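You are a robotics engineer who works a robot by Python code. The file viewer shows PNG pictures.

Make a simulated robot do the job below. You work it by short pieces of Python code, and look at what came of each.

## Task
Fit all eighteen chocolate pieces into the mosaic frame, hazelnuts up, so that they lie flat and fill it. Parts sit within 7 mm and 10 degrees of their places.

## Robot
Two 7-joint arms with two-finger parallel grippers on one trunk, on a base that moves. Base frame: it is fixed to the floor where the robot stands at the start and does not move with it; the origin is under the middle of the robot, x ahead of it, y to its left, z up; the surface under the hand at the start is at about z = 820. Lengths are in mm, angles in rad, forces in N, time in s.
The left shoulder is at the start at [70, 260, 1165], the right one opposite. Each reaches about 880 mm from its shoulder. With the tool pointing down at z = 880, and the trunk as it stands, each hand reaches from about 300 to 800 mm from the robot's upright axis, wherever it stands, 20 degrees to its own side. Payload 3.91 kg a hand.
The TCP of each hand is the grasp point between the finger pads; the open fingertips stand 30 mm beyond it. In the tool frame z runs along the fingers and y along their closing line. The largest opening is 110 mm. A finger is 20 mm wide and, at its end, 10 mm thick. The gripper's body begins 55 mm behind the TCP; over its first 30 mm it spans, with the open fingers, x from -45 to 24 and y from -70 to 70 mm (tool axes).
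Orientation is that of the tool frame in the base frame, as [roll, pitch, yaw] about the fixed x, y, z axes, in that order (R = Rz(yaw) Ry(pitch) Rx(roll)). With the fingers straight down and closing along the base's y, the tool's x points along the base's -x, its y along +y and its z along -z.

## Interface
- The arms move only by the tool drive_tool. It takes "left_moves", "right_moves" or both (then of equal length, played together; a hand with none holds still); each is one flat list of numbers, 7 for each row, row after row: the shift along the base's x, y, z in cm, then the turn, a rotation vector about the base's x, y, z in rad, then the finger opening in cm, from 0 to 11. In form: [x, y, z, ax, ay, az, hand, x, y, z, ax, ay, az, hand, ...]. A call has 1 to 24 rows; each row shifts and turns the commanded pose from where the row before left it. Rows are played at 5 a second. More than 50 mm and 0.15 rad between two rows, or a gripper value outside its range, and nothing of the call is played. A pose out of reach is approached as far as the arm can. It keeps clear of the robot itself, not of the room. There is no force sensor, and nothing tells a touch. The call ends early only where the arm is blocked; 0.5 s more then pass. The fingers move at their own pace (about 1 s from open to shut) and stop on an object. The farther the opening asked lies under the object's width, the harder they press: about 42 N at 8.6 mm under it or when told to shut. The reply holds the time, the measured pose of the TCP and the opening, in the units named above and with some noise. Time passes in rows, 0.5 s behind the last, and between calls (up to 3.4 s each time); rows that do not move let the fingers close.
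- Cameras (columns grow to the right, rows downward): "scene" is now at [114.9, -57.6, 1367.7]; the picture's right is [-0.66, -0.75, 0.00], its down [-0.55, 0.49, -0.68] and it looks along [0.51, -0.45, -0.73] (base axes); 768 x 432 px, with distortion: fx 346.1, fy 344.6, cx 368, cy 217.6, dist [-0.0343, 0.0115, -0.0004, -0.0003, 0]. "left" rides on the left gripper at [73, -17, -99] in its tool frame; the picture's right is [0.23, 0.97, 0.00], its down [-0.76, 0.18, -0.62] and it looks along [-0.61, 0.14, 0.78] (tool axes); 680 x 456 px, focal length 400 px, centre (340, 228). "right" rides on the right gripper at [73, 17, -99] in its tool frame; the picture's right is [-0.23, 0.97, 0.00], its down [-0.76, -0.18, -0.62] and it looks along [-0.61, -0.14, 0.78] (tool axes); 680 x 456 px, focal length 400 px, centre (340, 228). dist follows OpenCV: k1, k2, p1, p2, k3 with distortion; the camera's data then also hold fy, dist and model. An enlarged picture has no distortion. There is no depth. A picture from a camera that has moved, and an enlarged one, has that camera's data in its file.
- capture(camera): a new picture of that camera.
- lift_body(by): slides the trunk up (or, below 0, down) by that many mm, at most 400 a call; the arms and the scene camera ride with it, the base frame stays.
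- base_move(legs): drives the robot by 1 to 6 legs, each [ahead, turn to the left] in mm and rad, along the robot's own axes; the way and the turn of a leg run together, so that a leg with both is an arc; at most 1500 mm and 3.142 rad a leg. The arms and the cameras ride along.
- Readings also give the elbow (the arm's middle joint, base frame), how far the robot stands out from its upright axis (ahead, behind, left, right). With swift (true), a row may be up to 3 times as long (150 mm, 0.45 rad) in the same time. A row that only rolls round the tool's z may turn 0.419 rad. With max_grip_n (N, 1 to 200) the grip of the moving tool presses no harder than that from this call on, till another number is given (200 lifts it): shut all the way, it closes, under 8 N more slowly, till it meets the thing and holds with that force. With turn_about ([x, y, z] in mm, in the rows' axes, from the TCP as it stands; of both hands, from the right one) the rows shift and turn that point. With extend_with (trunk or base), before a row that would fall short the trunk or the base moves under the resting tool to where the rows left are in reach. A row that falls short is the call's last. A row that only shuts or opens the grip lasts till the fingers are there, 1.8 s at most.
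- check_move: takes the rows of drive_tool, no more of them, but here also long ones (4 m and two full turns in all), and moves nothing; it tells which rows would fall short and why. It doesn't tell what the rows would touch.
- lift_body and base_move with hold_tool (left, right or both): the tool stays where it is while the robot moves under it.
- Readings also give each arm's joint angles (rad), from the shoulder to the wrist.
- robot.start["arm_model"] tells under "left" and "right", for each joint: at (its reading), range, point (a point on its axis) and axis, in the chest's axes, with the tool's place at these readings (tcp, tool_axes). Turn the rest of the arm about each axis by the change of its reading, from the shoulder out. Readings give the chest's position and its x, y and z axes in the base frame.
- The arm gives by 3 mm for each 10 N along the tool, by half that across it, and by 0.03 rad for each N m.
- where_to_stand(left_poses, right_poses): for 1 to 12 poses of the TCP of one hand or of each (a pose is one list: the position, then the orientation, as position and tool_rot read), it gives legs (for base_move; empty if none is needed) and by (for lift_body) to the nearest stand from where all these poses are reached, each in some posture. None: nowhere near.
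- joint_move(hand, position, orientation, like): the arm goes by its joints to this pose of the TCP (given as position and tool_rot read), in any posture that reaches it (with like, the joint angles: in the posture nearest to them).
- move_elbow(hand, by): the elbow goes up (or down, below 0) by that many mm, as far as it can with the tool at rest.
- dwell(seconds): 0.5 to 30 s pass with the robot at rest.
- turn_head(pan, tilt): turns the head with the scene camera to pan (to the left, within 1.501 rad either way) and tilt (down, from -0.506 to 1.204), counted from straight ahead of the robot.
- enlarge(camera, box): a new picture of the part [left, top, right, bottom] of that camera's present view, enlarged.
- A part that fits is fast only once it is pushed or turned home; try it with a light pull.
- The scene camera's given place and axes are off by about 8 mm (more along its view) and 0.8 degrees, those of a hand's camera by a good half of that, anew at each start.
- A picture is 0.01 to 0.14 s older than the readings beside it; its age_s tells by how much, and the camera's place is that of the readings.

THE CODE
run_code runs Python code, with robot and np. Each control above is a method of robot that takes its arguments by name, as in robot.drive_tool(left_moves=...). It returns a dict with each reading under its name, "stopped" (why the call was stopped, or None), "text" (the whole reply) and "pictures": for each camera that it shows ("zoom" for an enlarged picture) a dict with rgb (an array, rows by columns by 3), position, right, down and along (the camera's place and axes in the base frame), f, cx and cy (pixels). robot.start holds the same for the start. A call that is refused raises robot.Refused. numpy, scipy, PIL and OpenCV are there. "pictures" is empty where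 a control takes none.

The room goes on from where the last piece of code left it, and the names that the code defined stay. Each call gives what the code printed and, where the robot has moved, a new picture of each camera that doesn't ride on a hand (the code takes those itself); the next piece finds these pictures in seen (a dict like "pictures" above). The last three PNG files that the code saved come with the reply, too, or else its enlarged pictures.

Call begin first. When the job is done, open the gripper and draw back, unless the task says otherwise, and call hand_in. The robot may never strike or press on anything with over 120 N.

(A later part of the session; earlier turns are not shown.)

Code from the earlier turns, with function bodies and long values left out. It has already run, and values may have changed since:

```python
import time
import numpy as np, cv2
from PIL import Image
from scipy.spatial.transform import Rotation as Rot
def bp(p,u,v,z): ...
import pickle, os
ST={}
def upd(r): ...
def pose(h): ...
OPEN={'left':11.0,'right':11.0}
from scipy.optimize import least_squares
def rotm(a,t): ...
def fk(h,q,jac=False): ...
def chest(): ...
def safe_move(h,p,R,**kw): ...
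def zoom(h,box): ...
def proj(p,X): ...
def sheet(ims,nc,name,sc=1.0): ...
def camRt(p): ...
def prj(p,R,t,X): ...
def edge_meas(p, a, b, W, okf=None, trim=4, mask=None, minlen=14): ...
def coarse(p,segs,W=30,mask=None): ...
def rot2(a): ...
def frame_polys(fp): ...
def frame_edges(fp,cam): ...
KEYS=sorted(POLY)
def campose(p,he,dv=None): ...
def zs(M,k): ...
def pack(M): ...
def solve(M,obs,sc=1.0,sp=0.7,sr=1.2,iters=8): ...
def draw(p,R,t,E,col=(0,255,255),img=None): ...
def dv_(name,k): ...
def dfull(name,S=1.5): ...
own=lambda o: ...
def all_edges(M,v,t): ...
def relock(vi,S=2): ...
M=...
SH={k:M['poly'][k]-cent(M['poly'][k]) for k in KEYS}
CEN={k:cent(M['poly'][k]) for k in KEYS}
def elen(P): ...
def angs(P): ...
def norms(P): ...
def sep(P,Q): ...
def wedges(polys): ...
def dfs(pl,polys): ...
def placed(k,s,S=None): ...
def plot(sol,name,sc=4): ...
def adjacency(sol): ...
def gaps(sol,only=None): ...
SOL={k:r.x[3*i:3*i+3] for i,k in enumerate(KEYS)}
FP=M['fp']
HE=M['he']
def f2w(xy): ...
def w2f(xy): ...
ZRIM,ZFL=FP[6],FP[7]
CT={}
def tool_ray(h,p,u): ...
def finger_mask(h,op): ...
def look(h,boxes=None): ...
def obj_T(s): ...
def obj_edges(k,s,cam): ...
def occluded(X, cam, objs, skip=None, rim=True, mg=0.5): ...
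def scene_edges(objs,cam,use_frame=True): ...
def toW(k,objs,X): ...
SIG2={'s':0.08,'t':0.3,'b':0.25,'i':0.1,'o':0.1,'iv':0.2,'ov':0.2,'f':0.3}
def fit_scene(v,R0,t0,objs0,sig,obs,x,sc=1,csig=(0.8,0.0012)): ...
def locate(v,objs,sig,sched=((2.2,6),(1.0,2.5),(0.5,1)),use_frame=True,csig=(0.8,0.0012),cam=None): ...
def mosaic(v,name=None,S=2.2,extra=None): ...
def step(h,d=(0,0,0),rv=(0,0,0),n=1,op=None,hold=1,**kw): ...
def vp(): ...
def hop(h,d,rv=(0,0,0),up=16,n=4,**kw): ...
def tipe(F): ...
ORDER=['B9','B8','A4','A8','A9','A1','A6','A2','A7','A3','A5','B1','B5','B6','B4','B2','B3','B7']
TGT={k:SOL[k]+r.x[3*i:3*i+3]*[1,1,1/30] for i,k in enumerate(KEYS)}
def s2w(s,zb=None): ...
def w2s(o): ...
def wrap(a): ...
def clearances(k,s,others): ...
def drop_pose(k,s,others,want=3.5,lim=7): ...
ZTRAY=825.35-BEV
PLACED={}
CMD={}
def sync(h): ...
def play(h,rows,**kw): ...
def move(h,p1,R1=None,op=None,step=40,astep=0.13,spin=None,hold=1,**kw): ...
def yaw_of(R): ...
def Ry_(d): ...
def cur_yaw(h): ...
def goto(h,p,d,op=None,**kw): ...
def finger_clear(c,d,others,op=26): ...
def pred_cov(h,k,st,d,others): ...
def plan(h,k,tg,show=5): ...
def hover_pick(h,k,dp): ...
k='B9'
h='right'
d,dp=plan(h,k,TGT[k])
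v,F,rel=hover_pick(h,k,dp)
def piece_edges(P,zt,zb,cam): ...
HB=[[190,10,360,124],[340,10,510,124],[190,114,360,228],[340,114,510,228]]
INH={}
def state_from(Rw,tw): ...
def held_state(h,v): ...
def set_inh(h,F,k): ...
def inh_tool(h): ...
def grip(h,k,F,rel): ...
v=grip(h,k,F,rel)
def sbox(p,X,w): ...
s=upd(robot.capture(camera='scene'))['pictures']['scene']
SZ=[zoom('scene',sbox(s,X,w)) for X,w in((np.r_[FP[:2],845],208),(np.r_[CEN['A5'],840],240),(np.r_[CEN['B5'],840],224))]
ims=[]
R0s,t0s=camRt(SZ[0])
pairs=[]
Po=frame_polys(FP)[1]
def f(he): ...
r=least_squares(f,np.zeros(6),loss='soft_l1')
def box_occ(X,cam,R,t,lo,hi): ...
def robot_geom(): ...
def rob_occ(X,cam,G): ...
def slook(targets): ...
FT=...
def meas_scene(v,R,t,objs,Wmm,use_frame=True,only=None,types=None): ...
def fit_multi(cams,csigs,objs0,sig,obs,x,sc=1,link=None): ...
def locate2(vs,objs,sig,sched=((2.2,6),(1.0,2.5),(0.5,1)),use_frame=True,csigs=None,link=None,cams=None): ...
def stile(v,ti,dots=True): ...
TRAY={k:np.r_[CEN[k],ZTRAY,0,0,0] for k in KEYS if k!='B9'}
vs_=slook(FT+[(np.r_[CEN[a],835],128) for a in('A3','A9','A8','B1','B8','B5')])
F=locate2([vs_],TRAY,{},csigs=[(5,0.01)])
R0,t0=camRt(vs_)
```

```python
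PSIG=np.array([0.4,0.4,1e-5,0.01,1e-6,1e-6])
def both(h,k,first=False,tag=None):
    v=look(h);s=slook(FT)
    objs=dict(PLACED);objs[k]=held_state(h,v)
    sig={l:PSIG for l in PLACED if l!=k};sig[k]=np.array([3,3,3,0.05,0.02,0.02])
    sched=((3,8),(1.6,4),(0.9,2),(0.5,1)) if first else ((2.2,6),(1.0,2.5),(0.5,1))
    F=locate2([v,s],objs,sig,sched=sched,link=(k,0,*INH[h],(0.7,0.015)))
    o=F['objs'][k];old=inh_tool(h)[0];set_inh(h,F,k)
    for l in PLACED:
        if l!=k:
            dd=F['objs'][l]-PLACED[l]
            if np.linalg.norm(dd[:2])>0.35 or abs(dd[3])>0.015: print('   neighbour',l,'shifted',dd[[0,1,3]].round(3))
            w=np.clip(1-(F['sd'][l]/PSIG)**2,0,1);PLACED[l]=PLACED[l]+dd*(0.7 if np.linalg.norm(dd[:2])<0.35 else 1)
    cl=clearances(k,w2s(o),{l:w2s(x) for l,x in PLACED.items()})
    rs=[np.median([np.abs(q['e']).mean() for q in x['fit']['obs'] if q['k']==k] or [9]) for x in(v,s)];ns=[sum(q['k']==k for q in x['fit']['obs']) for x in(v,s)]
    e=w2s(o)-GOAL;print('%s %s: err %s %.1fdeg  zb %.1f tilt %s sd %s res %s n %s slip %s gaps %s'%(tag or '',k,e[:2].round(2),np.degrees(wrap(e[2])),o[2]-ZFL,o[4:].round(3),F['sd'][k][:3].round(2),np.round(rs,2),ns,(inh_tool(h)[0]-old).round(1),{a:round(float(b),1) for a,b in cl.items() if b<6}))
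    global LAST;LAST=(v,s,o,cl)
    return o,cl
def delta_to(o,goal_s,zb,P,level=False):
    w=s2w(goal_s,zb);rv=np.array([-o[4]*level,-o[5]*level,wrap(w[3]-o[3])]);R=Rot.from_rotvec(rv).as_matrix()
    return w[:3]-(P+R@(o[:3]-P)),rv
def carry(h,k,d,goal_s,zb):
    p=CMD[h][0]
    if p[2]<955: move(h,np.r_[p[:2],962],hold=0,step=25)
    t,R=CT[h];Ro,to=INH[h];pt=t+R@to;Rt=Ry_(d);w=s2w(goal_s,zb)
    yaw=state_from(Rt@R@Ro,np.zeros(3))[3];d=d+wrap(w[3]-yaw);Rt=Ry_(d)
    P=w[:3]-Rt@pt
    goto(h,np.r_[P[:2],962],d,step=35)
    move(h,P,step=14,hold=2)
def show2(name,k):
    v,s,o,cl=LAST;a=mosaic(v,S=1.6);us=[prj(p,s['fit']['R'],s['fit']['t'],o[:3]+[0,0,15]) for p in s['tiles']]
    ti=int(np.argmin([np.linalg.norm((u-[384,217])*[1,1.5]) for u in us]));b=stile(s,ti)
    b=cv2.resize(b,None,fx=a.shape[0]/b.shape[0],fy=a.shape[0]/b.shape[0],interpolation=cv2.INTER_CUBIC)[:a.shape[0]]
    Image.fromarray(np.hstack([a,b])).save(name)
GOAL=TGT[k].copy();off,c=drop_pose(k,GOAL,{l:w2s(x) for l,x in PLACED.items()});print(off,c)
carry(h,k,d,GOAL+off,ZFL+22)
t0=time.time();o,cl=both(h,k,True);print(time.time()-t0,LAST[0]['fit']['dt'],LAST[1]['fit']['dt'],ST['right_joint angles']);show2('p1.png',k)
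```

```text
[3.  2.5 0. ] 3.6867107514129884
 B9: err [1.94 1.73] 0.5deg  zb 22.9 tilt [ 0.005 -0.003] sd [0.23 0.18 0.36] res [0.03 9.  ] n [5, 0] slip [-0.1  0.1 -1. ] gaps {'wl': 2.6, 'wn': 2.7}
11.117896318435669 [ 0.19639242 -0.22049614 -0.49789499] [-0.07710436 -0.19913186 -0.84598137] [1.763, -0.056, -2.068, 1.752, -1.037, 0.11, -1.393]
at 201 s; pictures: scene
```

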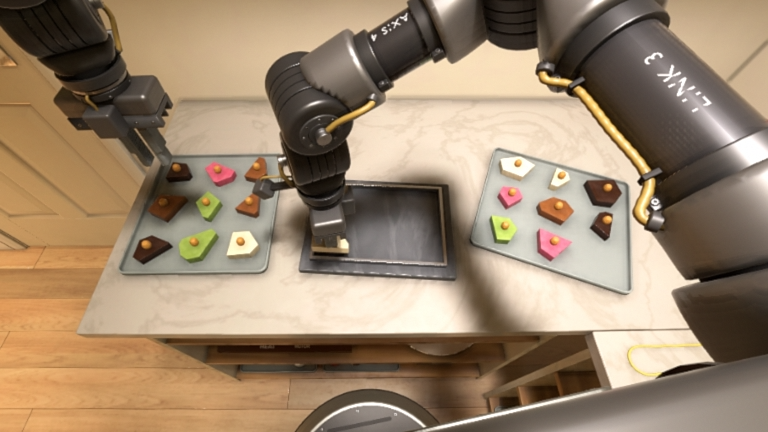

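View /workdir/runs/start0/p1.png

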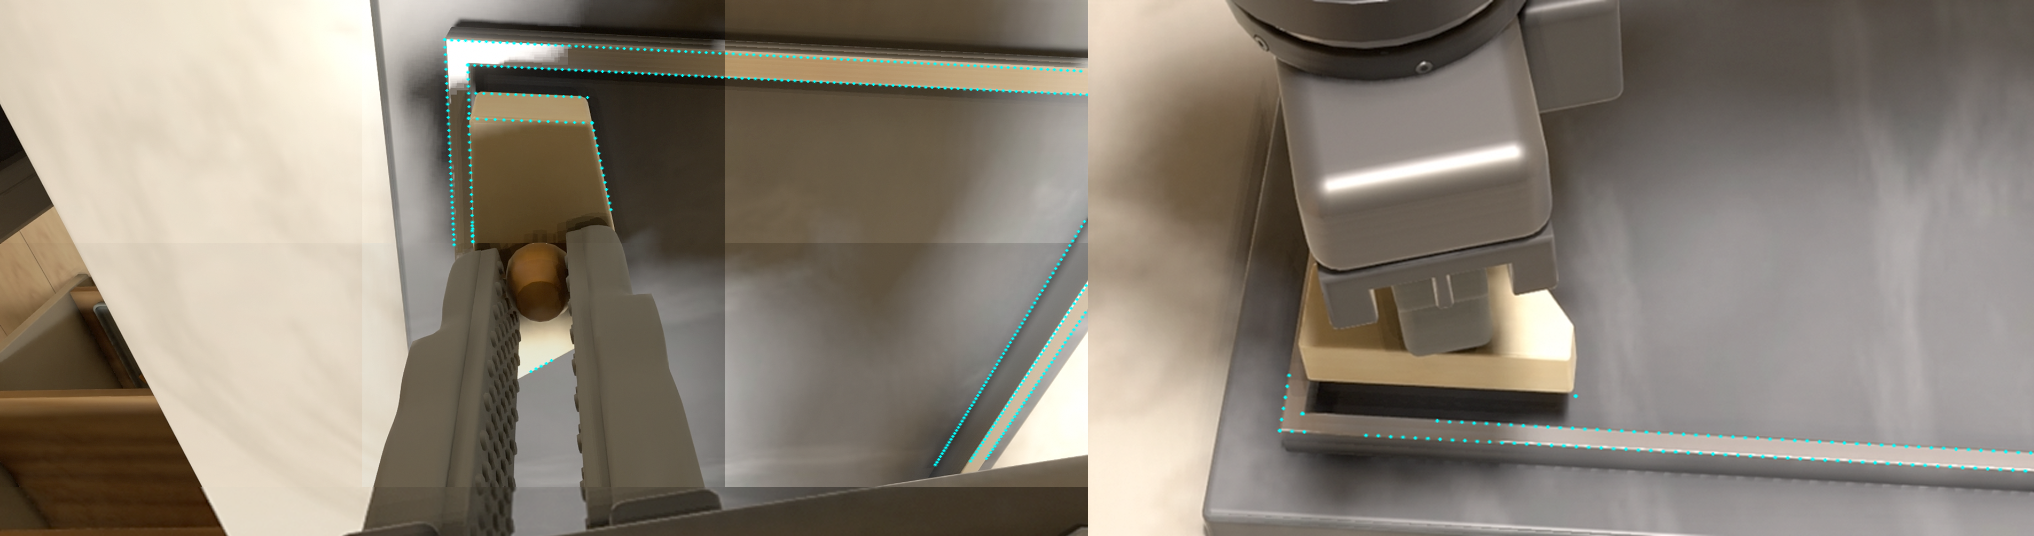

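```python
def robot_geom():
    out=[];c,C=chest()
    for h in('left','right'):
        P,R=pose(h);op=ST[h+'_opening'];_,_,_,pt=fk(h,ST[h+'_joint angles'],True);pt=pt@C.T+c;y0=17 if h=='right' else -17
        bx=[((-12,-op/2-13,5),(12,op/2+13,31.5)),((-14,-op/2-19,-40),(14,op/2+19,12)),((-18,-op/2-24,-60),(18,op/2+24,-30)),((-27,-73,-125),(27,73,-58)),((-48,-25,-125),(-20,25,-54)),((20,y0-30,-150),(110,y0+30,-80))]
        sph=[(x,47) for x in np.linspace(P-R[:,2]*145,P-R[:,2]*190,3)]+[(x,62) for x in np.linspace(P-R[:,2]*210,pt[4],3)]+[(x,55) for x in np.linspace(pt[4],pt[3],9)]+[(pt[3],85),(pt[4],72)]
        out.append((P,R,bx,sph))
    return out
v,s,o,cl=LAST;s['G']=robot_geom()
z=zoom('scene',[220,60,460,280]);R,t=s['fit']['R'],s['fit']['t']
uu,vv=np.meshgrid(np.arange(0,768,2)+0.5,np.arange(0,435,2)+0.5)
D=np.stack([(uu-z['cx'])/z['f'],(vv-z['cy'])/z['f'],np.ones_like(uu)],-1).reshape(-1,3)@R.T
X=t+D*((840-t[2])/D[:,2])[:,None];m=rob_occ(X,t,s['G']).reshape(uu.shape).astype(np.uint8)
cn,_=cv2.findContours(m,cv2.RETR_LIST,cv2.CHAIN_APPROX_NONE);im=z['rgb'].copy();cv2.drawContours(im,[c*2 for c in cn],-1,(0,255,0),1)
Image.fromarray(cv2.resize(im,None,fx=1.7,fy=1.7)).save('occ.png');time.sleep(1)
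```

```text
at 201 s; pictures: occ.png
```

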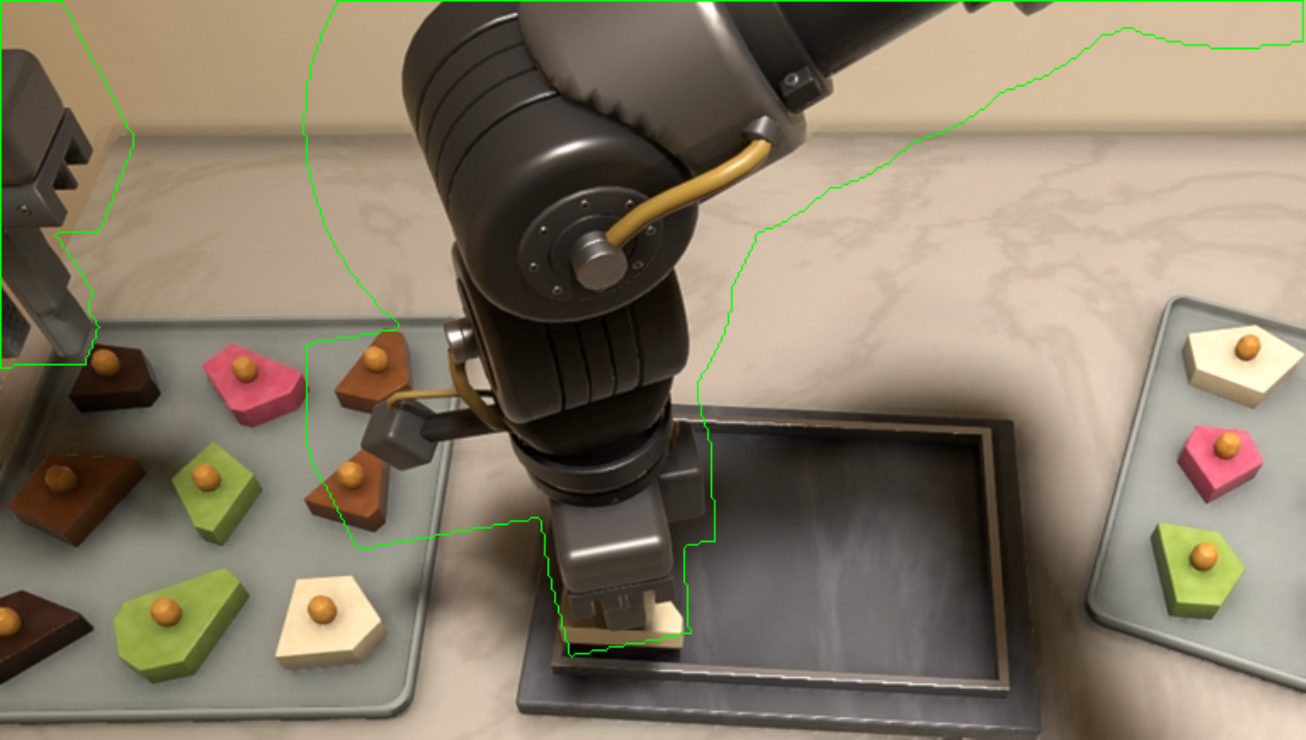

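```python
def robot_geom():
    out=[];c,C=chest()
    for h in('left','right'):
        P,R=pose(h);op=ST[h+'_opening'];_,_,_,pt=fk(h,ST[h+'_joint angles'],True);pt=pt@C.T+c;y0=17 if h=='right' else -17
        bx=[((-12,-op/2-13,5),(12,op/2+13,31.5)),((-14,-op/2-19,-40),(14,op/2+19,12)),((-17,-op/2-23,-60),(17,op/2+23,-30)),((-24,-62,-120),(24,62,-56)),((-46,-22,-120),(-20,22,-54)),((55,y0-20,-130),(98,y0+20,-85)),((20,y0-12,-150),(80,y0+12,-100))]
        sph=[(x,42) for x in np.linspace(P-R[:,2]*140,P-R[:,2]*190,3)]+[(x,52) for x in np.linspace(P-R[:,2]*210,pt[4],3)]+[(x,48) for x in np.linspace(pt[4],pt[3],9)]+[(pt[3],80),(pt[4],60)]
        out.append((P,R,bx,sph))
    return out
h='right';k='B9'
o,cl=both(h,k,tag='hover')
def goto_state(h,o,goal_s,zb,n=None,level=False):
    d_,rv=delta_to(o,goal_s,zb,LAST[0]['fit']['P'],level)
    if n is None: n=max(1,int(np.ceil(np.linalg.norm(d_)/3.5)))
    step(h,d_,rv,n=n,hold=2);return d_
goto_state(h,o,GOAL+off,ZFL+15);o,cl=both(h,k,tag='low')
show2('p2.png',k);time.sleep(1)
```

```text
hover B9: err [1.48 1.77] 0.3deg  zb 23.8 tilt [ 0.007 -0.006] sd [0.21 0.15 0.27] res [0.1  0.08] n [5, 7] slip [ 0.4  0.1 -0.7] gaps {'wl': 2.1, 'wn': 2.8}
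low B9: err [5.06 2.93] 0.3deg  zb 15.6 tilt [ 0.01  -0.006] sd [0.21 0.2  0.34] res [0.05 0.14] n [4, 4] slip [ 0.4 -0.3 -0.8] gaps {'wl': 5.7, 'wn': 4.0}
at 202 s; pictures: scene
```

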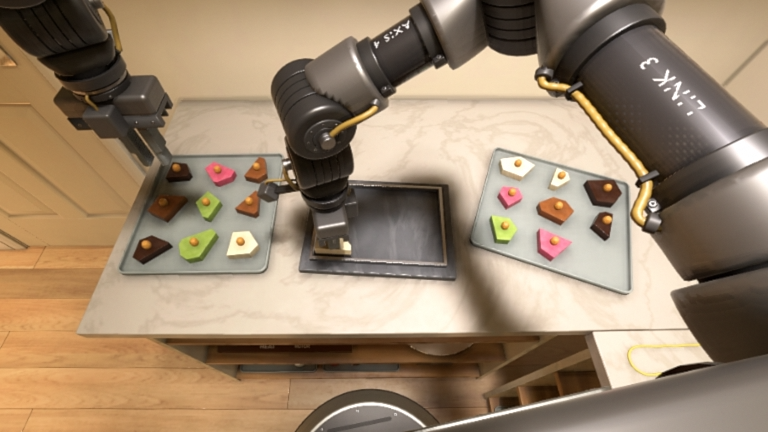

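```python
step(h,(0,0,5),n=2,hold=2)
def quick(h,k):
    v=look(h,[[226,0,453,152],[453,0,680,152],[453,152,680,304]])
    objs={k:held_state(h,v)}
    F=locate2([v],objs,{k:np.array([3,3,3,0.05,0.02,0.02])},link=(k,0,*INH[h],(0.02,0.0005)))
    o=F['objs'][k];return np.r_[w2f(o[:2]),o[2]]
def fstep(h,d,**kw): return step(h,np.r_[rot2(FP[2])@d[:2],d[2]],**kw)
cum=np.zeros(3);P0=quick(h,k);E=[]
rng=np.random.default_rng(1)
for i in range(10):
    d_=np.r_[rng.uniform(-1.5,1.5,2),0]-0.5*cum
    fstep(h,d_,hold=2);cum+=d_;e=quick(h,k)-P0-cum;E.append(e);print('plain',d_.round(1),e.round(2))
print(np.mean(E,0),np.std(E,0));E2=[]
def dither(h,d_,amps=(2.0,1.6,1.2,0.8,0.5,0.25)):
    pts=[np.zeros(3)];dw=np.r_[rot2(FP[2])@d_[:2],d_[2]];ph=0
    for a in amps:
        for j in range(3): ph+=2*np.pi/3*1.1;pts.append(dw+[a*np.cos(ph),a*np.sin(ph),0])
    pts+=[dw,dw,dw]
    play(h,[[*((b-a)/10),0,0,0,OPEN[h]] for a,b in zip(pts[:-1],pts[1:])])
for i in range(8):
    d_=np.r_[rng.uniform(-1.5,1.5,2),0]-0.5*cum
    dither(h,d_);cum+=d_;e=quick(h,k)-P0-cum;E2.append(e);print('dither',d_.round(1),e.round(2))
print(np.mean(E2,0),np.std(E2,0));Image.new('RGB',(8,8)).save('n1.png')
```

```text
plain [0.  1.4 0. ] [-0.1  -0.34 -0.56]
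plain [-1.1  0.7  0. ] [-0.27 -0.16  0.41]
plain [-0.  -1.2  0. ] [-0.27  0.26  0.12]
plain [ 1.5 -0.7  0. ] [-0.2   0.43 -1.74]
plain [-0.1 -1.5  0. ] [-0.18  0.52 -0.36]
plain [0.6 0.8 0. ] [-0.91  0.63 -1.  ]
plain [-1.   1.1  0. ] [-0.13  0.5   0.18]
plain [-0.6 -0.4  0. ] [-0.75  0.29  0.41]
plain [-0.8 -0.4  0. ] [0.09 0.76 0.4 ]
plain [-0.2 -0.6  0. ] [0.15 0.55 0.27]
[-0.25537641  0.34626713 -0.18783599] [0.31919247 0.32925375 0.68677296]
dither [ 1.5 -0.2  0. ] [-0.14  0.42 -1.3 ]
dither [-0.  2.  0.] [-0.2   0.52 -0.37]
dither [1.4 0.2 0. ] [-0.02  0.79  0.05]
dither [-0.6 -1.2  0. ] [-0.41  1.13 -0.58]
dither [-1.4  1.5  0. ] [ 0.17  1.48 -0.08]
dither [ 0.4 -1.8  0. ] [-0.35  1.16 -0.44]
dither [0.5 1.1 0. ] [-0.59  1.07 -0.57]
dither [0.2 1.  0. ] [-1.4   1.46  0.37]
[-0.3664813   1.00262973 -0.36602733] [0.4470137  0.37055353 0.4688003 ]
at 244 s; pictures: scene, n1.png
```

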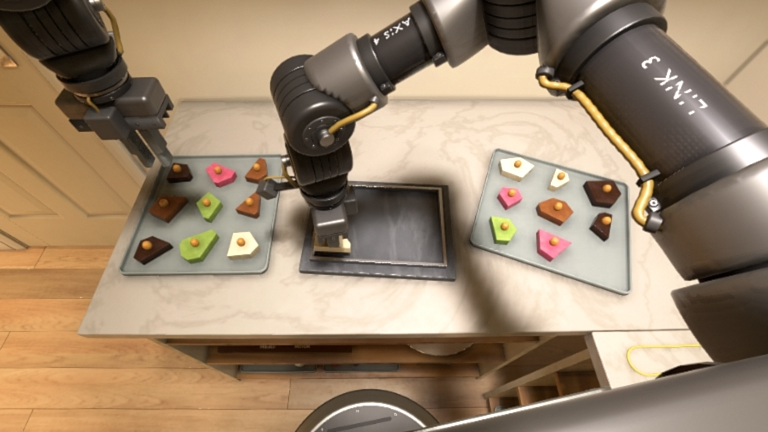

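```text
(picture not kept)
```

```python
def show2(name,k):
    v,s,o,cl=LAST;a=mosaic(v,S=1.4);us=[prj(p,s['fit']['R'],s['fit']['t'],o[:3]+[0,0,15]) for p in s['tiles']]
    ti=int(np.argmin([np.linalg.norm((u-[384,217])*[1,1.5]) for u in us]));b=stile(s,ti)
    b=cv2.resize(b,(int(768*a.shape[0]/435),a.shape[0]),interpolation=cv2.INTER_CUBIC)
    Image.fromarray(np.hstack([a,b])).save(name)
o,cl=both(h,k,tag='hover')
assert min(cl.values())>2
goto_state(h,o,GOAL+off,ZFL+2.5);o,cl=both(h,k,tag='down')
goto_state(h,o,GOAL+[0.2,0.2,0],ZFL+1.8,n=3);o,cl=both(h,k,tag='slid')
show2('p3.png',k)
```

```text
hover B9: err [3.84 5.99] 0.5deg  zb 20.5 tilt [ 0.012 -0.005] sd [0.19 0.13 0.24] res [0.03 0.08] n [4, 8] slip [-0.2  0.4  0.5] gaps {'wl': 4.5}
down B9: err [3.47 2.55] -0.1deg  zb 2.4 tilt [ 0.012 -0.006] sd [0.21 0.13 0.25] res [0.06 0.18] n [5, 6] slip [-0.1 -0.1  0.2] gaps {'wl': 4.2, 'wn': 3.7}
slid B9: err [ 0.77 -0.28] -0.0deg  zb 0.9 tilt [ 0.016 -0.007] sd [0.24 0.15 0.28] res [0.02 0.13] n [3, 4] slip [ 0.5  0.3 -0.6] gaps {'wl': 1.5, 'wn': 0.9}
at 247 s; pictures: scene, p3.png
```

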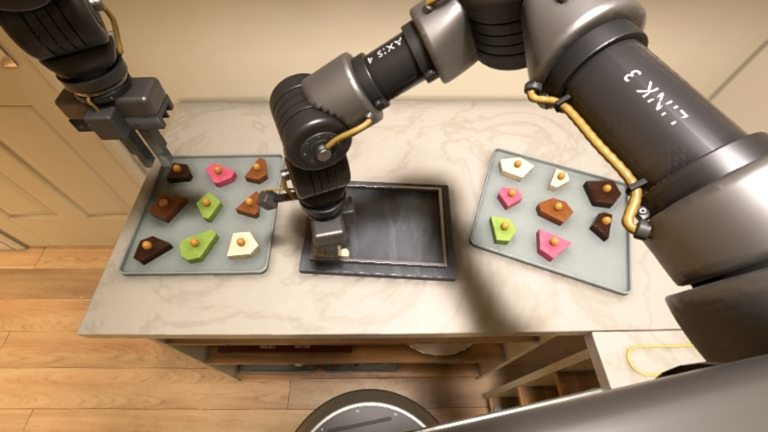

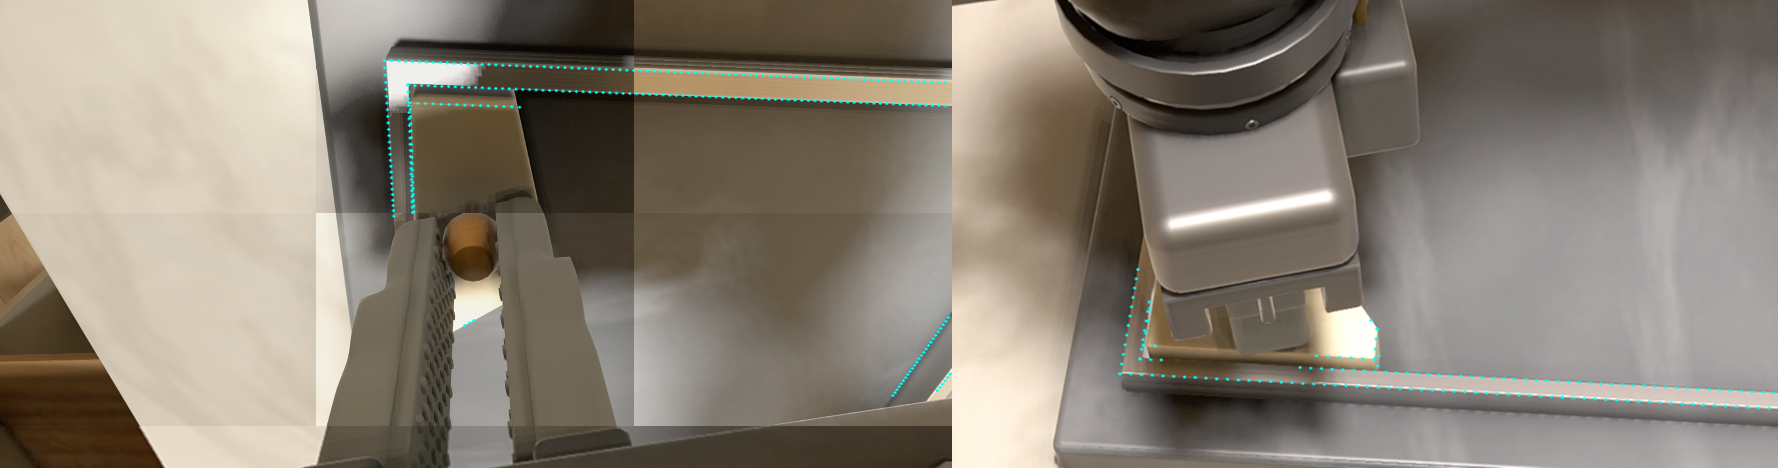

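```python
def piece_edges(P,zt,zb,cam):
    out=[]
    for i in range(len(P)):
        a,b=P[i],P[(i+1)%len(P)];d=(b-a)/np.linalg.norm(b-a);n=np.array([d[1],-d[0]])
        f=(cam[:2]-a)@n/(cam[2]-zt)
        if f<0.025: out.append((i,'s',np.r_[a,zt],np.r_[b,zt]))
        else:
            out.append((i,'t',np.r_[a-0.4*n,zt+0.3],np.r_[b-0.4*n,zt+0.3]))
            if f>0.07: out.append((i,'b',np.r_[a,zb],np.r_[b,zb]))
    return out
def survey(vs,new=None,verbose=True,free=False):
    sig={l:PSIG.copy() for l in PLACED}
    if new: sig[new]=np.array([1.5,1.5,0.3,0.03,0.002,0.002])
    if free: sig={l:np.array([1.5,1.5,3,0.03,0.05,0.05]) for l in PLACED}
    F=locate2(vs,dict(PLACED),sig,sched=((1.8,5),(0.9,2),(0.5,1)))
    if free: return F
    for l in PLACED:
        dd=F['objs'][l]-PLACED[l]
        if verbose and l!=new and(np.linalg.norm(dd[:2])>0.35 or abs(dd[3])>0.015): print('   neighbour',l,'shifted',dd[[0,1,3]].round(3))
        PLACED[l]=F['objs'][l]*[1,1,0,1,0,0]+[0,0,ZFL,0,0,0]
    return F
def release(h,k,o):
    step(h,op=2.4,hold=2)
    step(h,(0,0,26),n=4,hold=0);step(h,(0,0,24),n=2,hold=1)
    PLACED[k]=o*[1,1,0,1,0,0]+[0,0,ZFL,0,0,0]
    v=look(h);s=slook(FT);F=survey([v,s],k);o=F['objs'][k]
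    cl=clearances(k,w2s(o),{l:w2s(x) for l,x in PLACED.items()});e=w2s(o)-GOAL
    rs=[np.median([np.abs(q['e']).mean() for q in x['fit']['obs'] if q['k']==k] or [9]) for x in(v,s)];ns=[sum(q['k']==k for q in x['fit']['obs']) for x in(v,s)]
    print('LIES %s: err %s %.1fdeg zb %.1f sd %s res %s n %s gaps %s'%(k,e[:2].round(2),np.degrees(wrap(e[2])),o[2]-ZFL,F['sd'][k][:3].round(2),np.round(rs,2),ns,{a:round(float(b),1) for a,b in cl.items() if b<6}))
    global LAST;LAST=(v,s,o,cl)
    pickle.dump(PLACED,open('placed.pkl','wb'))
goto_state(h,o,GOAL+[0.2,0,0],ZFL-0.4);o,cl=both(h,k,tag='set')
release(h,k,o);show2('p4.png',k)
```

```text
set B9: err [-0.23 -0.07] 0.2deg  zb -0.0 tilt [ 0.01 -0.01] sd [0.24 0.15 0.28] res [0.08 0.15] n [4, 4] slip [-0.4 -0.   0.5] gaps {'wl': 0.5, 'wn': 1.1}
LIES B9: err [-0.26 -0.75] -0.4deg zb 0.2 sd [0.08 0.1  0.16] res [0.07 0.04] n [5, 6] gaps {'wl': 0.4, 'wn': 0.2}
at 251 s; pictures: scene, p4.png
```

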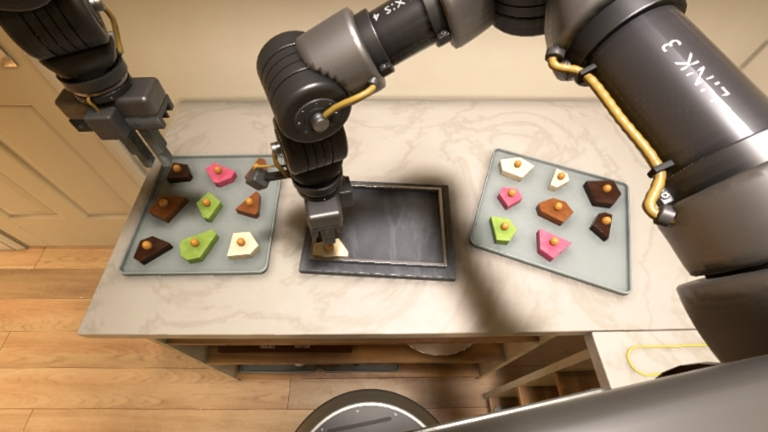

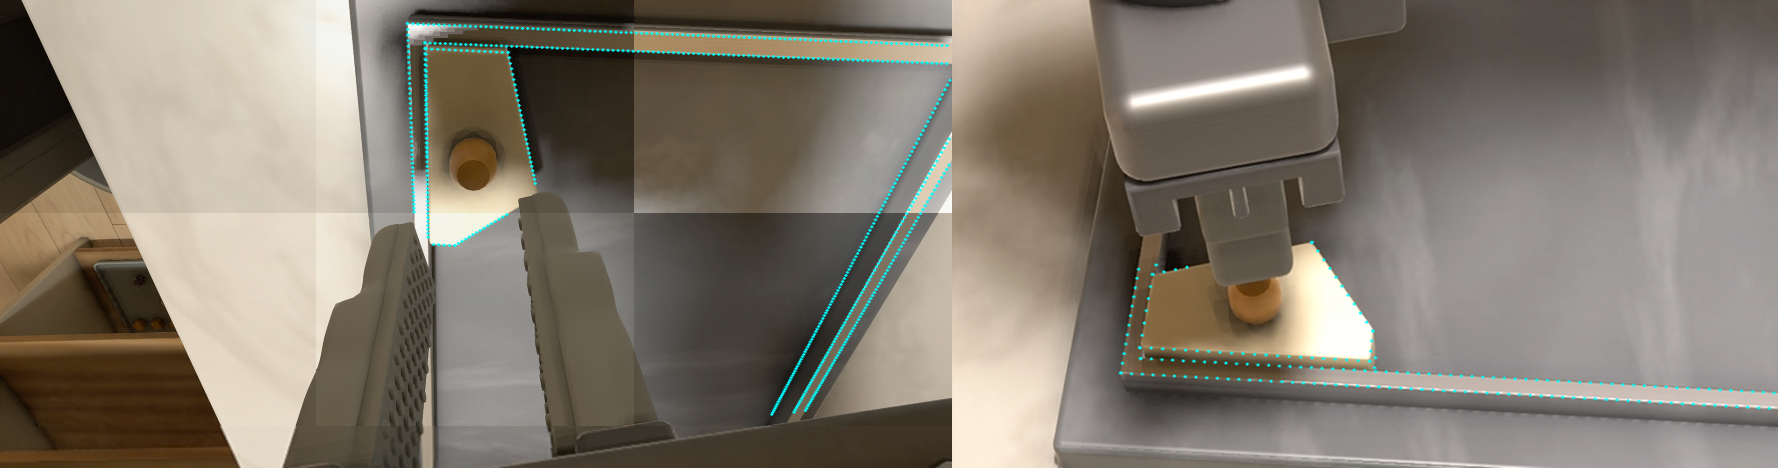

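```python
def replan():
    free=[k for k in ORDER if k not in PLACED];fixed={l:w2s(x) for l,x in PLACED.items()}
    def mk(x): return {**fixed,**{k:SOL[k]+x[3*i:3*i+3]*[1,1,1/30] for i,k in enumerate(free)}}
    def f(x):
        out=[]
        for n,g_ in gaps(mk(x)):
            ks=[n[:2]]+([n[2:]] if n[2]!='w' else []);last=max(ks,key=ORDER.index)
            if last in fixed: continue
            if last in('B7','B3'): out+=list((g_-2.6)*0.4)
            elif last=='B2': out+=list((g_-1.0)*0.7)
            else: out+=list(g_-0.85)
            out+=list(np.minimum(g_-0.7,0)*2)
        d=np.linalg.norm(x.reshape(-1,3)[:,:2],axis=1)
        return np.r_[out,x*np.tile([0.03,0.03,0.5],len(free)),np.maximum(d-3,0)*2]
    r=least_squares(f,np.zeros(3*len(free))+0.01,max_nfev=30)
    return mk(r.x)
def level_inh(h):
    t,R=CT[h];Ro,to=INH[h];Rt=R@Ro;F_=np.diag([1,-1,-1.]);A=F_@Rt;yaw=np.arctan2(A[1,0]-A[0,1],A[0,0]+A[1,1])
    INH[h]=(R.T@F_@rotm([0,0,1],yaw),to)
NIN={}
def grip(h,k,F,rel):
    d=F['Rt']@(rel-[0,0,50.6])
    assert np.linalg.norm(d[:2])<8 and abs(d[2]+27)<4,d
    o=OPEN[h]
    play(h,[[d[0]/10,d[1]/10,d[2]/50,0,0,0,o]]+[[0,0,d[2]/50,0,0,0,o]]*4+[[0,0,0,0,0,0,o]])
    OPEN[h]=0
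    play(h,[[0,0,0,0,0,0,0]]*3,max_grip_n=20)
    step(h,(0,0,12),n=3)
    v=look(h,HB);Rc,tc=campose(v,HE[h]);Rt=Rc@CT[h][1].T;P=tc-Rt@CT[h][0]
    s=np.r_[P+Rt@[0,0.1,50.6],F['objs'][k][3],0,0]
    F2=locate2([v],{k:s},{k:np.array([0.9,0.9,0.7,0.1,0.004,0.004])},sched=((2.5,6),(1.6,3),(0.9,2),(0.5,1)),use_frame=False,csigs=[(1e-4,1e-6)])
    set_inh(h,F2,k);a,b=inh_tool(h);level_inh(h);NIN[h]=1
    res=np.median([np.abs(x['e']).mean() for x in F2['obs']])
    print('held',k,'open',v['op'],'pos in tool',a.round(2),'axis',b.round(3),'yaw',round(F2['objs'][k][3],3),'n',len(F2['obs']),'res',res.round(2))
    assert 10<v['op']<17 and res<0.25
    return v
def both(h,k,first=False,tag=None):
    v=look(h);s=slook(FT)
    objs=dict(PLACED);objs[k]=held_state(h,v)
    sig={l:PSIG for l in PLACED if l!=k};sig[k]=np.array([3,3,3,0.05,0.02,0.02])
    sched=((2.8,8),(1.6,4),(0.9,2),(0.5,1)) if first else ((2.2,6),(1.0,2.5),(0.5,1))
    F=locate2([v,s],objs,sig,sched=sched,link=(k,0,*INH[h],(0.8 if first else 0.45,np.array([0.004,0.004,0.02]))))
    o=F['objs'][k];old=INH[h][1];set_inh(h,F,k);sl=CT[h][1]@(INH[h][1]-old)
    w=0.8 if first else 0.5;INH[h]=(INH[h][0],old+w*(INH[h][1]-old));level_inh(h)
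    for l in PLACED:
        if l!=k:
            dd=F['objs'][l]-PLACED[l]
            if np.linalg.norm(dd[:2])>0.35 or abs(dd[3])>0.015: print('   neighbour',l,'shifted',dd[[0,1,3]].round(3))
            PLACED[l]=PLACED[l]+dd*(0.3 if np.linalg.norm(dd[:2])<0.35 else 0.8)
    cl=clearances(k,w2s(o),{l:w2s(x) for l,x in PLACED.items()})
    rs=[np.median([np.abs(q['e']).mean() for q in x['fit']['obs'] if q['k']==k] or [9]) for x in(v,s)];ns=[sum(q['k']==k for q in x['fit']['obs']) for x in(v,s)]
    e=w2s(o)-GOAL;print('%s %s: err %s %.1fdeg zb %.1f tilt %s sd %s res %s n %s slip %s gaps %s'%(tag or '',k,e[:2].round(2),np.degrees(wrap(e[2])),o[2]-ZFL,o[4:].round(3),F['sd'][k][:3].round(2),np.round(rs,2),ns,sl.round(1),{a:round(float(b),1) for a,b in cl.items() if b<6}))
    global LAST;LAST=(v,s,o,cl);v['slip']=sl;v['rs']=rs
    return o,cl
def others(): return {l:w2s(x) for l,x in PLACED.items()}
def do_pick(h,k):
    global GOAL,OFF,CBEST,DPL
    GOAL=replan()[k];OFF,CBEST=drop_pose(k,GOAL,others())
    print('goal-nominal',(GOAL-SOL[k]).round(2),'drop off',OFF,'clear',round(CBEST,2))
    DPL,dp=plan(h,k,GOAL,show=1)
    v,F,rel=hover_pick(h,k,dp)
    grip(h,k,F,rel)
def do_hover(h,k):
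    carry(h,k,DPL,GOAL+OFF,ZFL+25);o,cl=both(h,k,True,'hover')
    for i in range(5):
        e=w2s(o)-GOAL-OFF
        if i>0 and (min(cl.values())>min(2.0,CBEST-0.45)): break
        g_=1 if i==0 else 0.7
        goto_state(h,o,w2s(o)-g_*np.r_[e[:2],wrap(e[2])],ZFL+21.5);o,cl=both(h,k,tag='align')
    else: raise RuntimeError('not aligned')
    return o,cl
def sane(o,zb):
    v=LAST[0]
    assert abs(o[2]-ZFL-zb)<2.6 and np.abs(v['slip']).max()<1.3 and v['rs'][0]<0.3,'check piece'
def do_insert(h,k):
    o,cl=LAST[2:]
    e=w2s(o)-GOAL-OFF
    goto_state(h,o,w2s(o)-0.5*np.r_[e[:2],wrap(e[2])],ZFL+13);o,cl=both(h,k,tag='enter');sane(o,13)
    e=w2s(o)-GOAL-OFF
    goto_state(h,o,w2s(o)-0.6*np.r_[e[:2],wrap(e[2])],ZFL+2.5);o,cl=both(h,k,tag='down');sane(o,2.5)
    if np.linalg.norm(OFF)>1:
        goto_state(h,o,GOAL+OFF/np.linalg.norm(OFF)*0.4,ZFL+1.8,n=3);o,cl=both(h,k,tag='slid');sane(o,1.8)
    for i in range(2):
        e=w2s(o)-GOAL
        if np.linalg.norm(e[:2])<0.9: break
        goto_state(h,o,w2s(o)-0.75*np.r_[e[:2],wrap(e[2])],ZFL+1.6);o,cl=both(h,k,tag='trim');sane(o,1.6)
    e=w2s(o)-GOAL
    goto_state(h,o,w2s(o)-0.7*np.r_[e[:2],wrap(e[2])],ZFL-0.3);o,cl=both(h,k,tag='set');sane(o,0)
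    if o[2]-ZFL>0.9:
        e=w2s(o)-GOAL;goto_state(h,o,w2s(o)-0.5*np.r_[e[:2],wrap(e[2])],ZFL-0.2);o,cl=both(h,k,tag='set');sane(o,0)
    return o
t0=time.time();h='right';k='B8'
do_pick(h,k);do_hover(h,k);show2('p5.png',k);print(time.time()-t0)
```

```text
goal-nominal [-0.37 -0.35 -0.  ] drop off [3.  3.5 0. ] clear 3.68
  d 2.00 pick -0.03 fingerclear 6.6 [0.13 0.25 0.32 0.08]
numpy/_core/fromnumeric.py:3860: RuntimeWarning: Mean of empty slice.
  return _methods._mean(a, axis=axis, dtype=dtype,
numpy/_core/_methods.py:144: RuntimeWarning: invalid value encountered in scalar divide
  ret = ret.dtype.type(ret / rcount)
hover B8 moved [0. 0. 0.] 0.0 in tool [-0.66 -1.25 76.21] n 0 res nan
Traceback (most recent call last):
  File "code50", line 32, in grip
    F2=locate2([v],{k:s},{k:np.array([0.9,0.9,0.7,0.1,0.004,0.004])},sched=((2.5,6),(1.6,3),(0.9,2),(0.5,1)),use_frame=False,csigs=[(1e-4,1e-6)])
  File "code43", line 103, in locate2
    x,(cs,o),cov=fit_multi(cams,csigs,objs,sig,obs,x,sc,link)
                 ~~~~~~~~~^^^^^^^^^^^^^^^^^^^^^^^^^^^^^^^^^^^
  File "code43", line 84, in fit_multi
    r,e=res(x)
        ~~~^^^
  File "code43", line 74, in res
    Rc=np.array([c[0] for c in cs])[ci];tc=np.array([c[1] for c in cs])[ci]
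       ~~~~~~~~~~~~~~~~~~~~~~~~~~~~^^^^
IndexError: arrays used as indices must be of integer (or boolean) type
at 261 s; pictures: scene, 841_zoom.png, 842_zoom.png, 843_zoom.png
```

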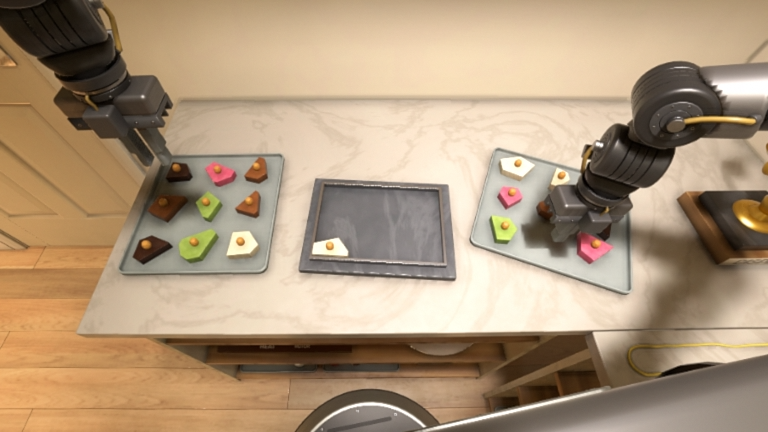

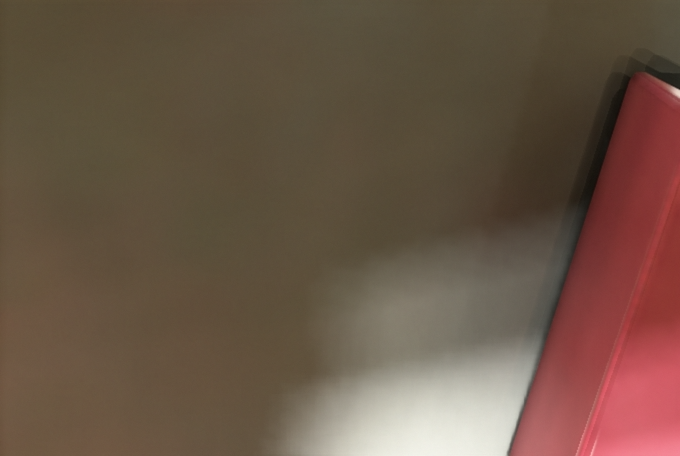

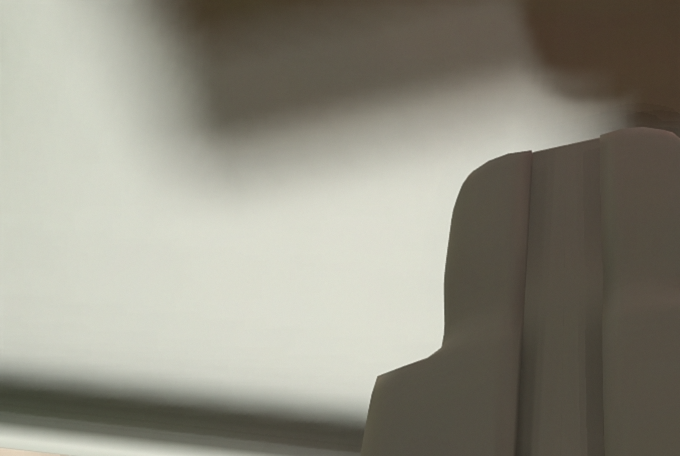

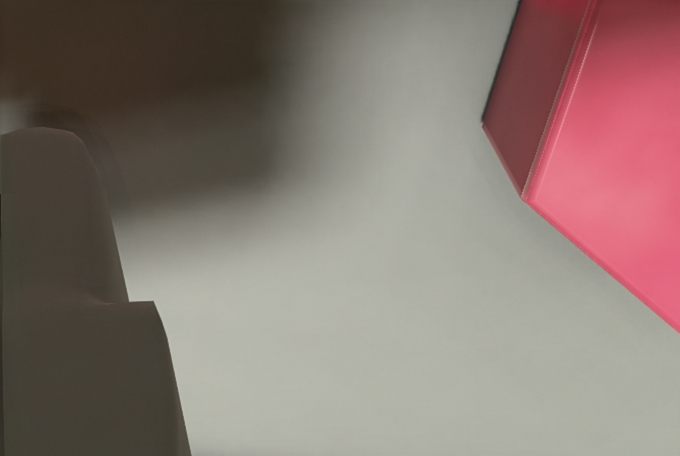

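```python
import glob
fs=sorted(glob.glob('8[34]*.png'));print(fs)
print(pose('right')[0],CMD['right'][0],CEN['B8'],ST['right_opening'],ST['right_joint angles'],ST['clock'])
ims=[cv2.resize(np.array(Image.open(f).convert('RGB')),(680,456)) for f in fs if f[:3] in('836','837','838','839','840')]
ims.append(cv2.resize(zoom('scene',[460,140,700,300])['rgb'],(680,456)))
sheet(ims,3,'dbg.png',0.9)
```

```text
[]
[ 328.5 -785.5  889.2] [ 327.90183842 -784.82225602  888.865246  ] [ 327.79348863 -785.519737  ] 0.0 [1.747, 1.122, -2.149, 2.115, -1.171, -0.148, -0.459] 260.8
at 261 s; pictures: dbg.png
```

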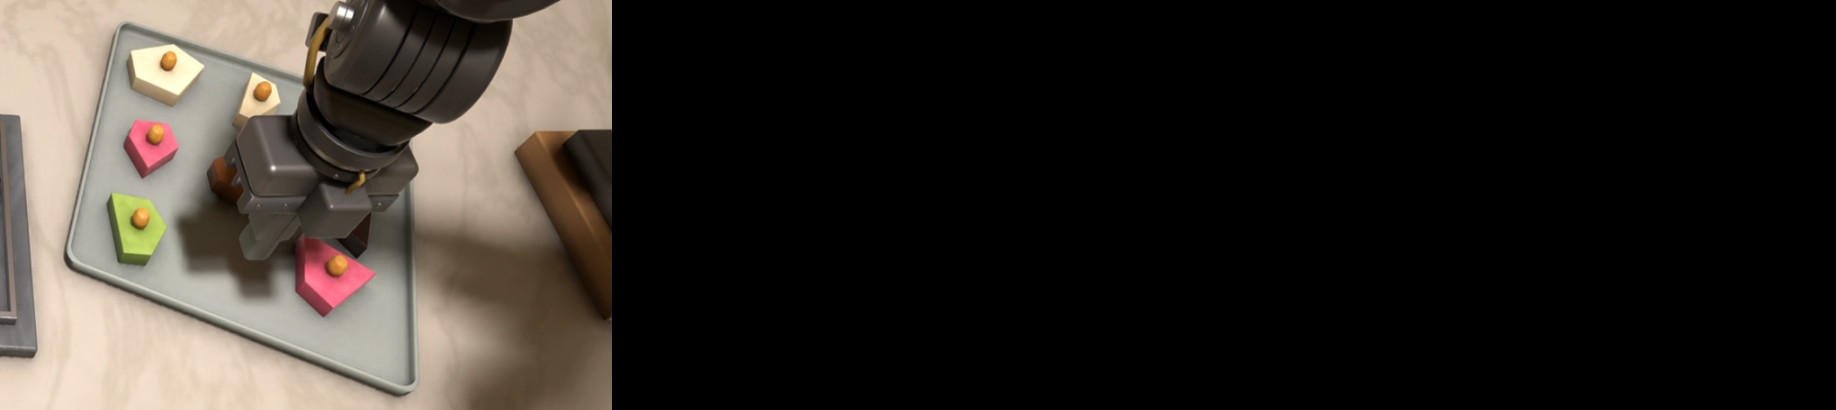

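```python
print(sorted(os.listdir('.'))[-40:], os.listdir('..'))
step('right',(0,0,70),n=4,op=3.6,hold=2)
safe_move('right',[420,-660,1000],Ry_(0))
s=slook([(np.r_[CEN[a],835],128) for a in('B1','B3','B7','B9','B5')]+FT[1:2])
z=zoom('scene',[460,140,700,300])
F=locate2([s],{a:TRAY[a] for a in TRAY if a[0]=='B' and a!='B8'},{a:np.array([2,2,1e-5,0.05,1e-6,1e-6]) for a in TRAY if a[0]=='B' and a!='B8'})
for a in F['objs']: print(a,(F['objs'][a]-TRAY[a])[[0,1,3]].round(2))
sheet([z['rgb'],stile(s,3),stile(s,4),stile(s,1)],2,'dbg2.png')
```

```text
['.link', '.mark', '.new', '.shown', 'M.pkl', 'dbg.png', 'fing.png', 'fing2.png', 'fit.png', 'fit2.png', 'fr.png', 'hands.png', 'look.png', 'm.png', 'm1.png', 'm2.png', 'n.png', 'n1.png', 'now.json', 'obl.png', 'occ.png', 'p1.png', 'p2.png', 'p3.png', 'p4.png', 'pics', 'placed.pkl', 'printed.txt', 's1.png', 's2.png', 'sol.png', 'sol2.png', 'top.png', 'v.png', 'views.pkl', 'views.png', 'z.png'] ['start0']
B1 [ 0.11  0.04 -0.  ]
B2 [ 0.06 -0.45  0.  ]
B3 [ 0.46 -0.66  0.  ]
B4 [ 0.03 -0.23  0.  ]
B5 [-0.08 -0.39  0.  ]
B6 [ 0.14 -0.24 -0.  ]
B7 [ 0.13 -0.25 -0.  ]
at 264 s; pictures: scene, dbg2.png
```

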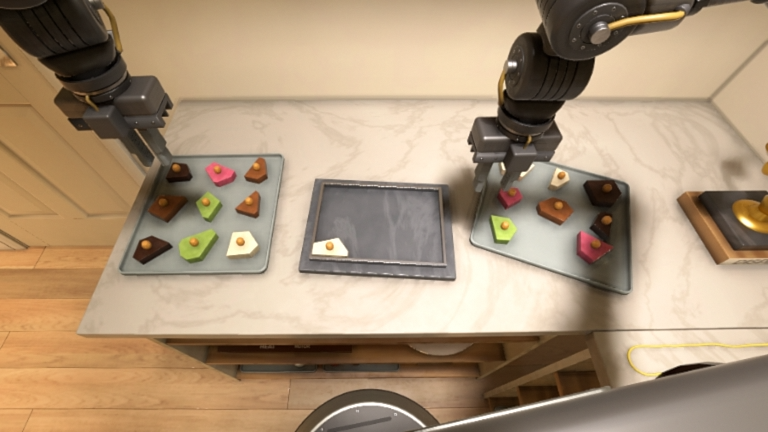

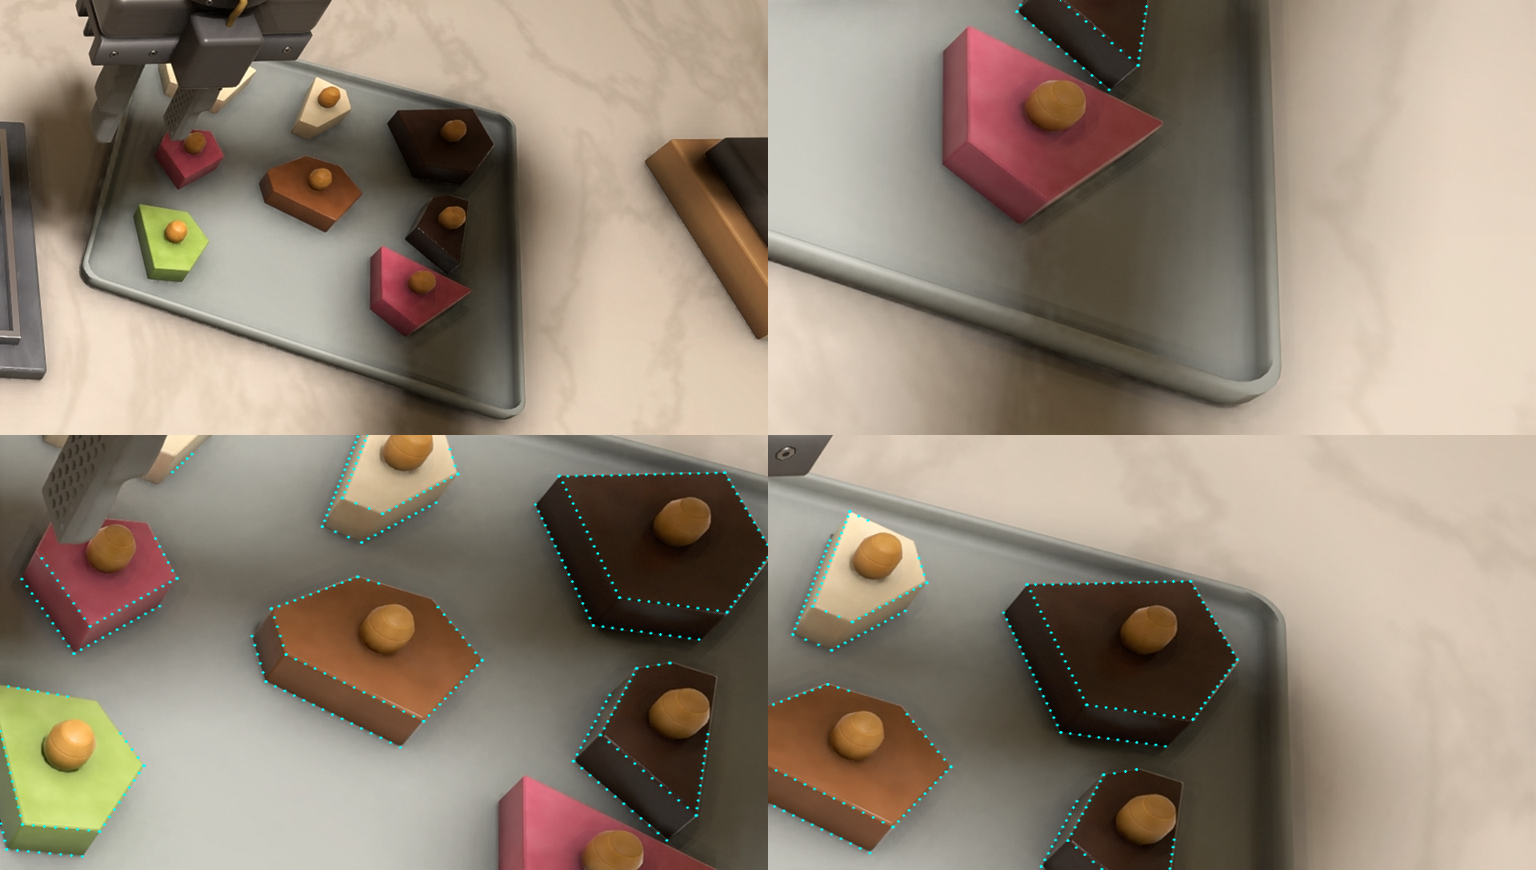

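```python
fs=sorted(glob.glob('pics/83[5-9]*.png'));print(fs)
ims=[cv2.resize(np.array(Image.open(f).convert('RGB')),(680,456)) for f in fs]
if ims: sheet(ims,3,'dbg3.png',0.8)
p=s['tiles'][3];R,t=s['fit']['R'],s['fit']['t'];pp=dict(position=t,right=R[:,0],down=R[:,1],along=R[:,2],f=p['f'],cx=p['cx'],cy=p['cy'])
Q=np.array([bp(pp,*u,842)[:2] for u in [(200,28),(200,143),(276,197),(395,123)]])
def rigid(P,Q):
    best=None
    for i in range(len(P)):
        Pi=np.roll(P,i,0);a=Pi-Pi.mean(0);b=Q-Q.mean(0);th_=np.arctan2((a[:,0]*b[:,1]-a[:,1]*b[:,0]).sum(),(a*b).sum());tt=Q.mean(0)-rot2(th_)@Pi.mean(0)
        e=np.abs(Pi@rot2(th_).T+tt-Q).max()
        if best is None or e<best[0]: best=(e,tt,th_)
    return best
e,tt,a=rigid(SH['B8'],Q);print(e,tt,a,tt-CEN['B8'])
TRAY['B8']=np.r_[tt,ZTRAY,a,0,0]
```

```text
['pics/835_zoom.png', 'pics/839_right.png']
1.8661198446509957 [ 291.20234434 -854.13188332] -0.10269025551471003 [-36.59114429 -68.61214632]
at 264 s; pictures: dbg3.png
```

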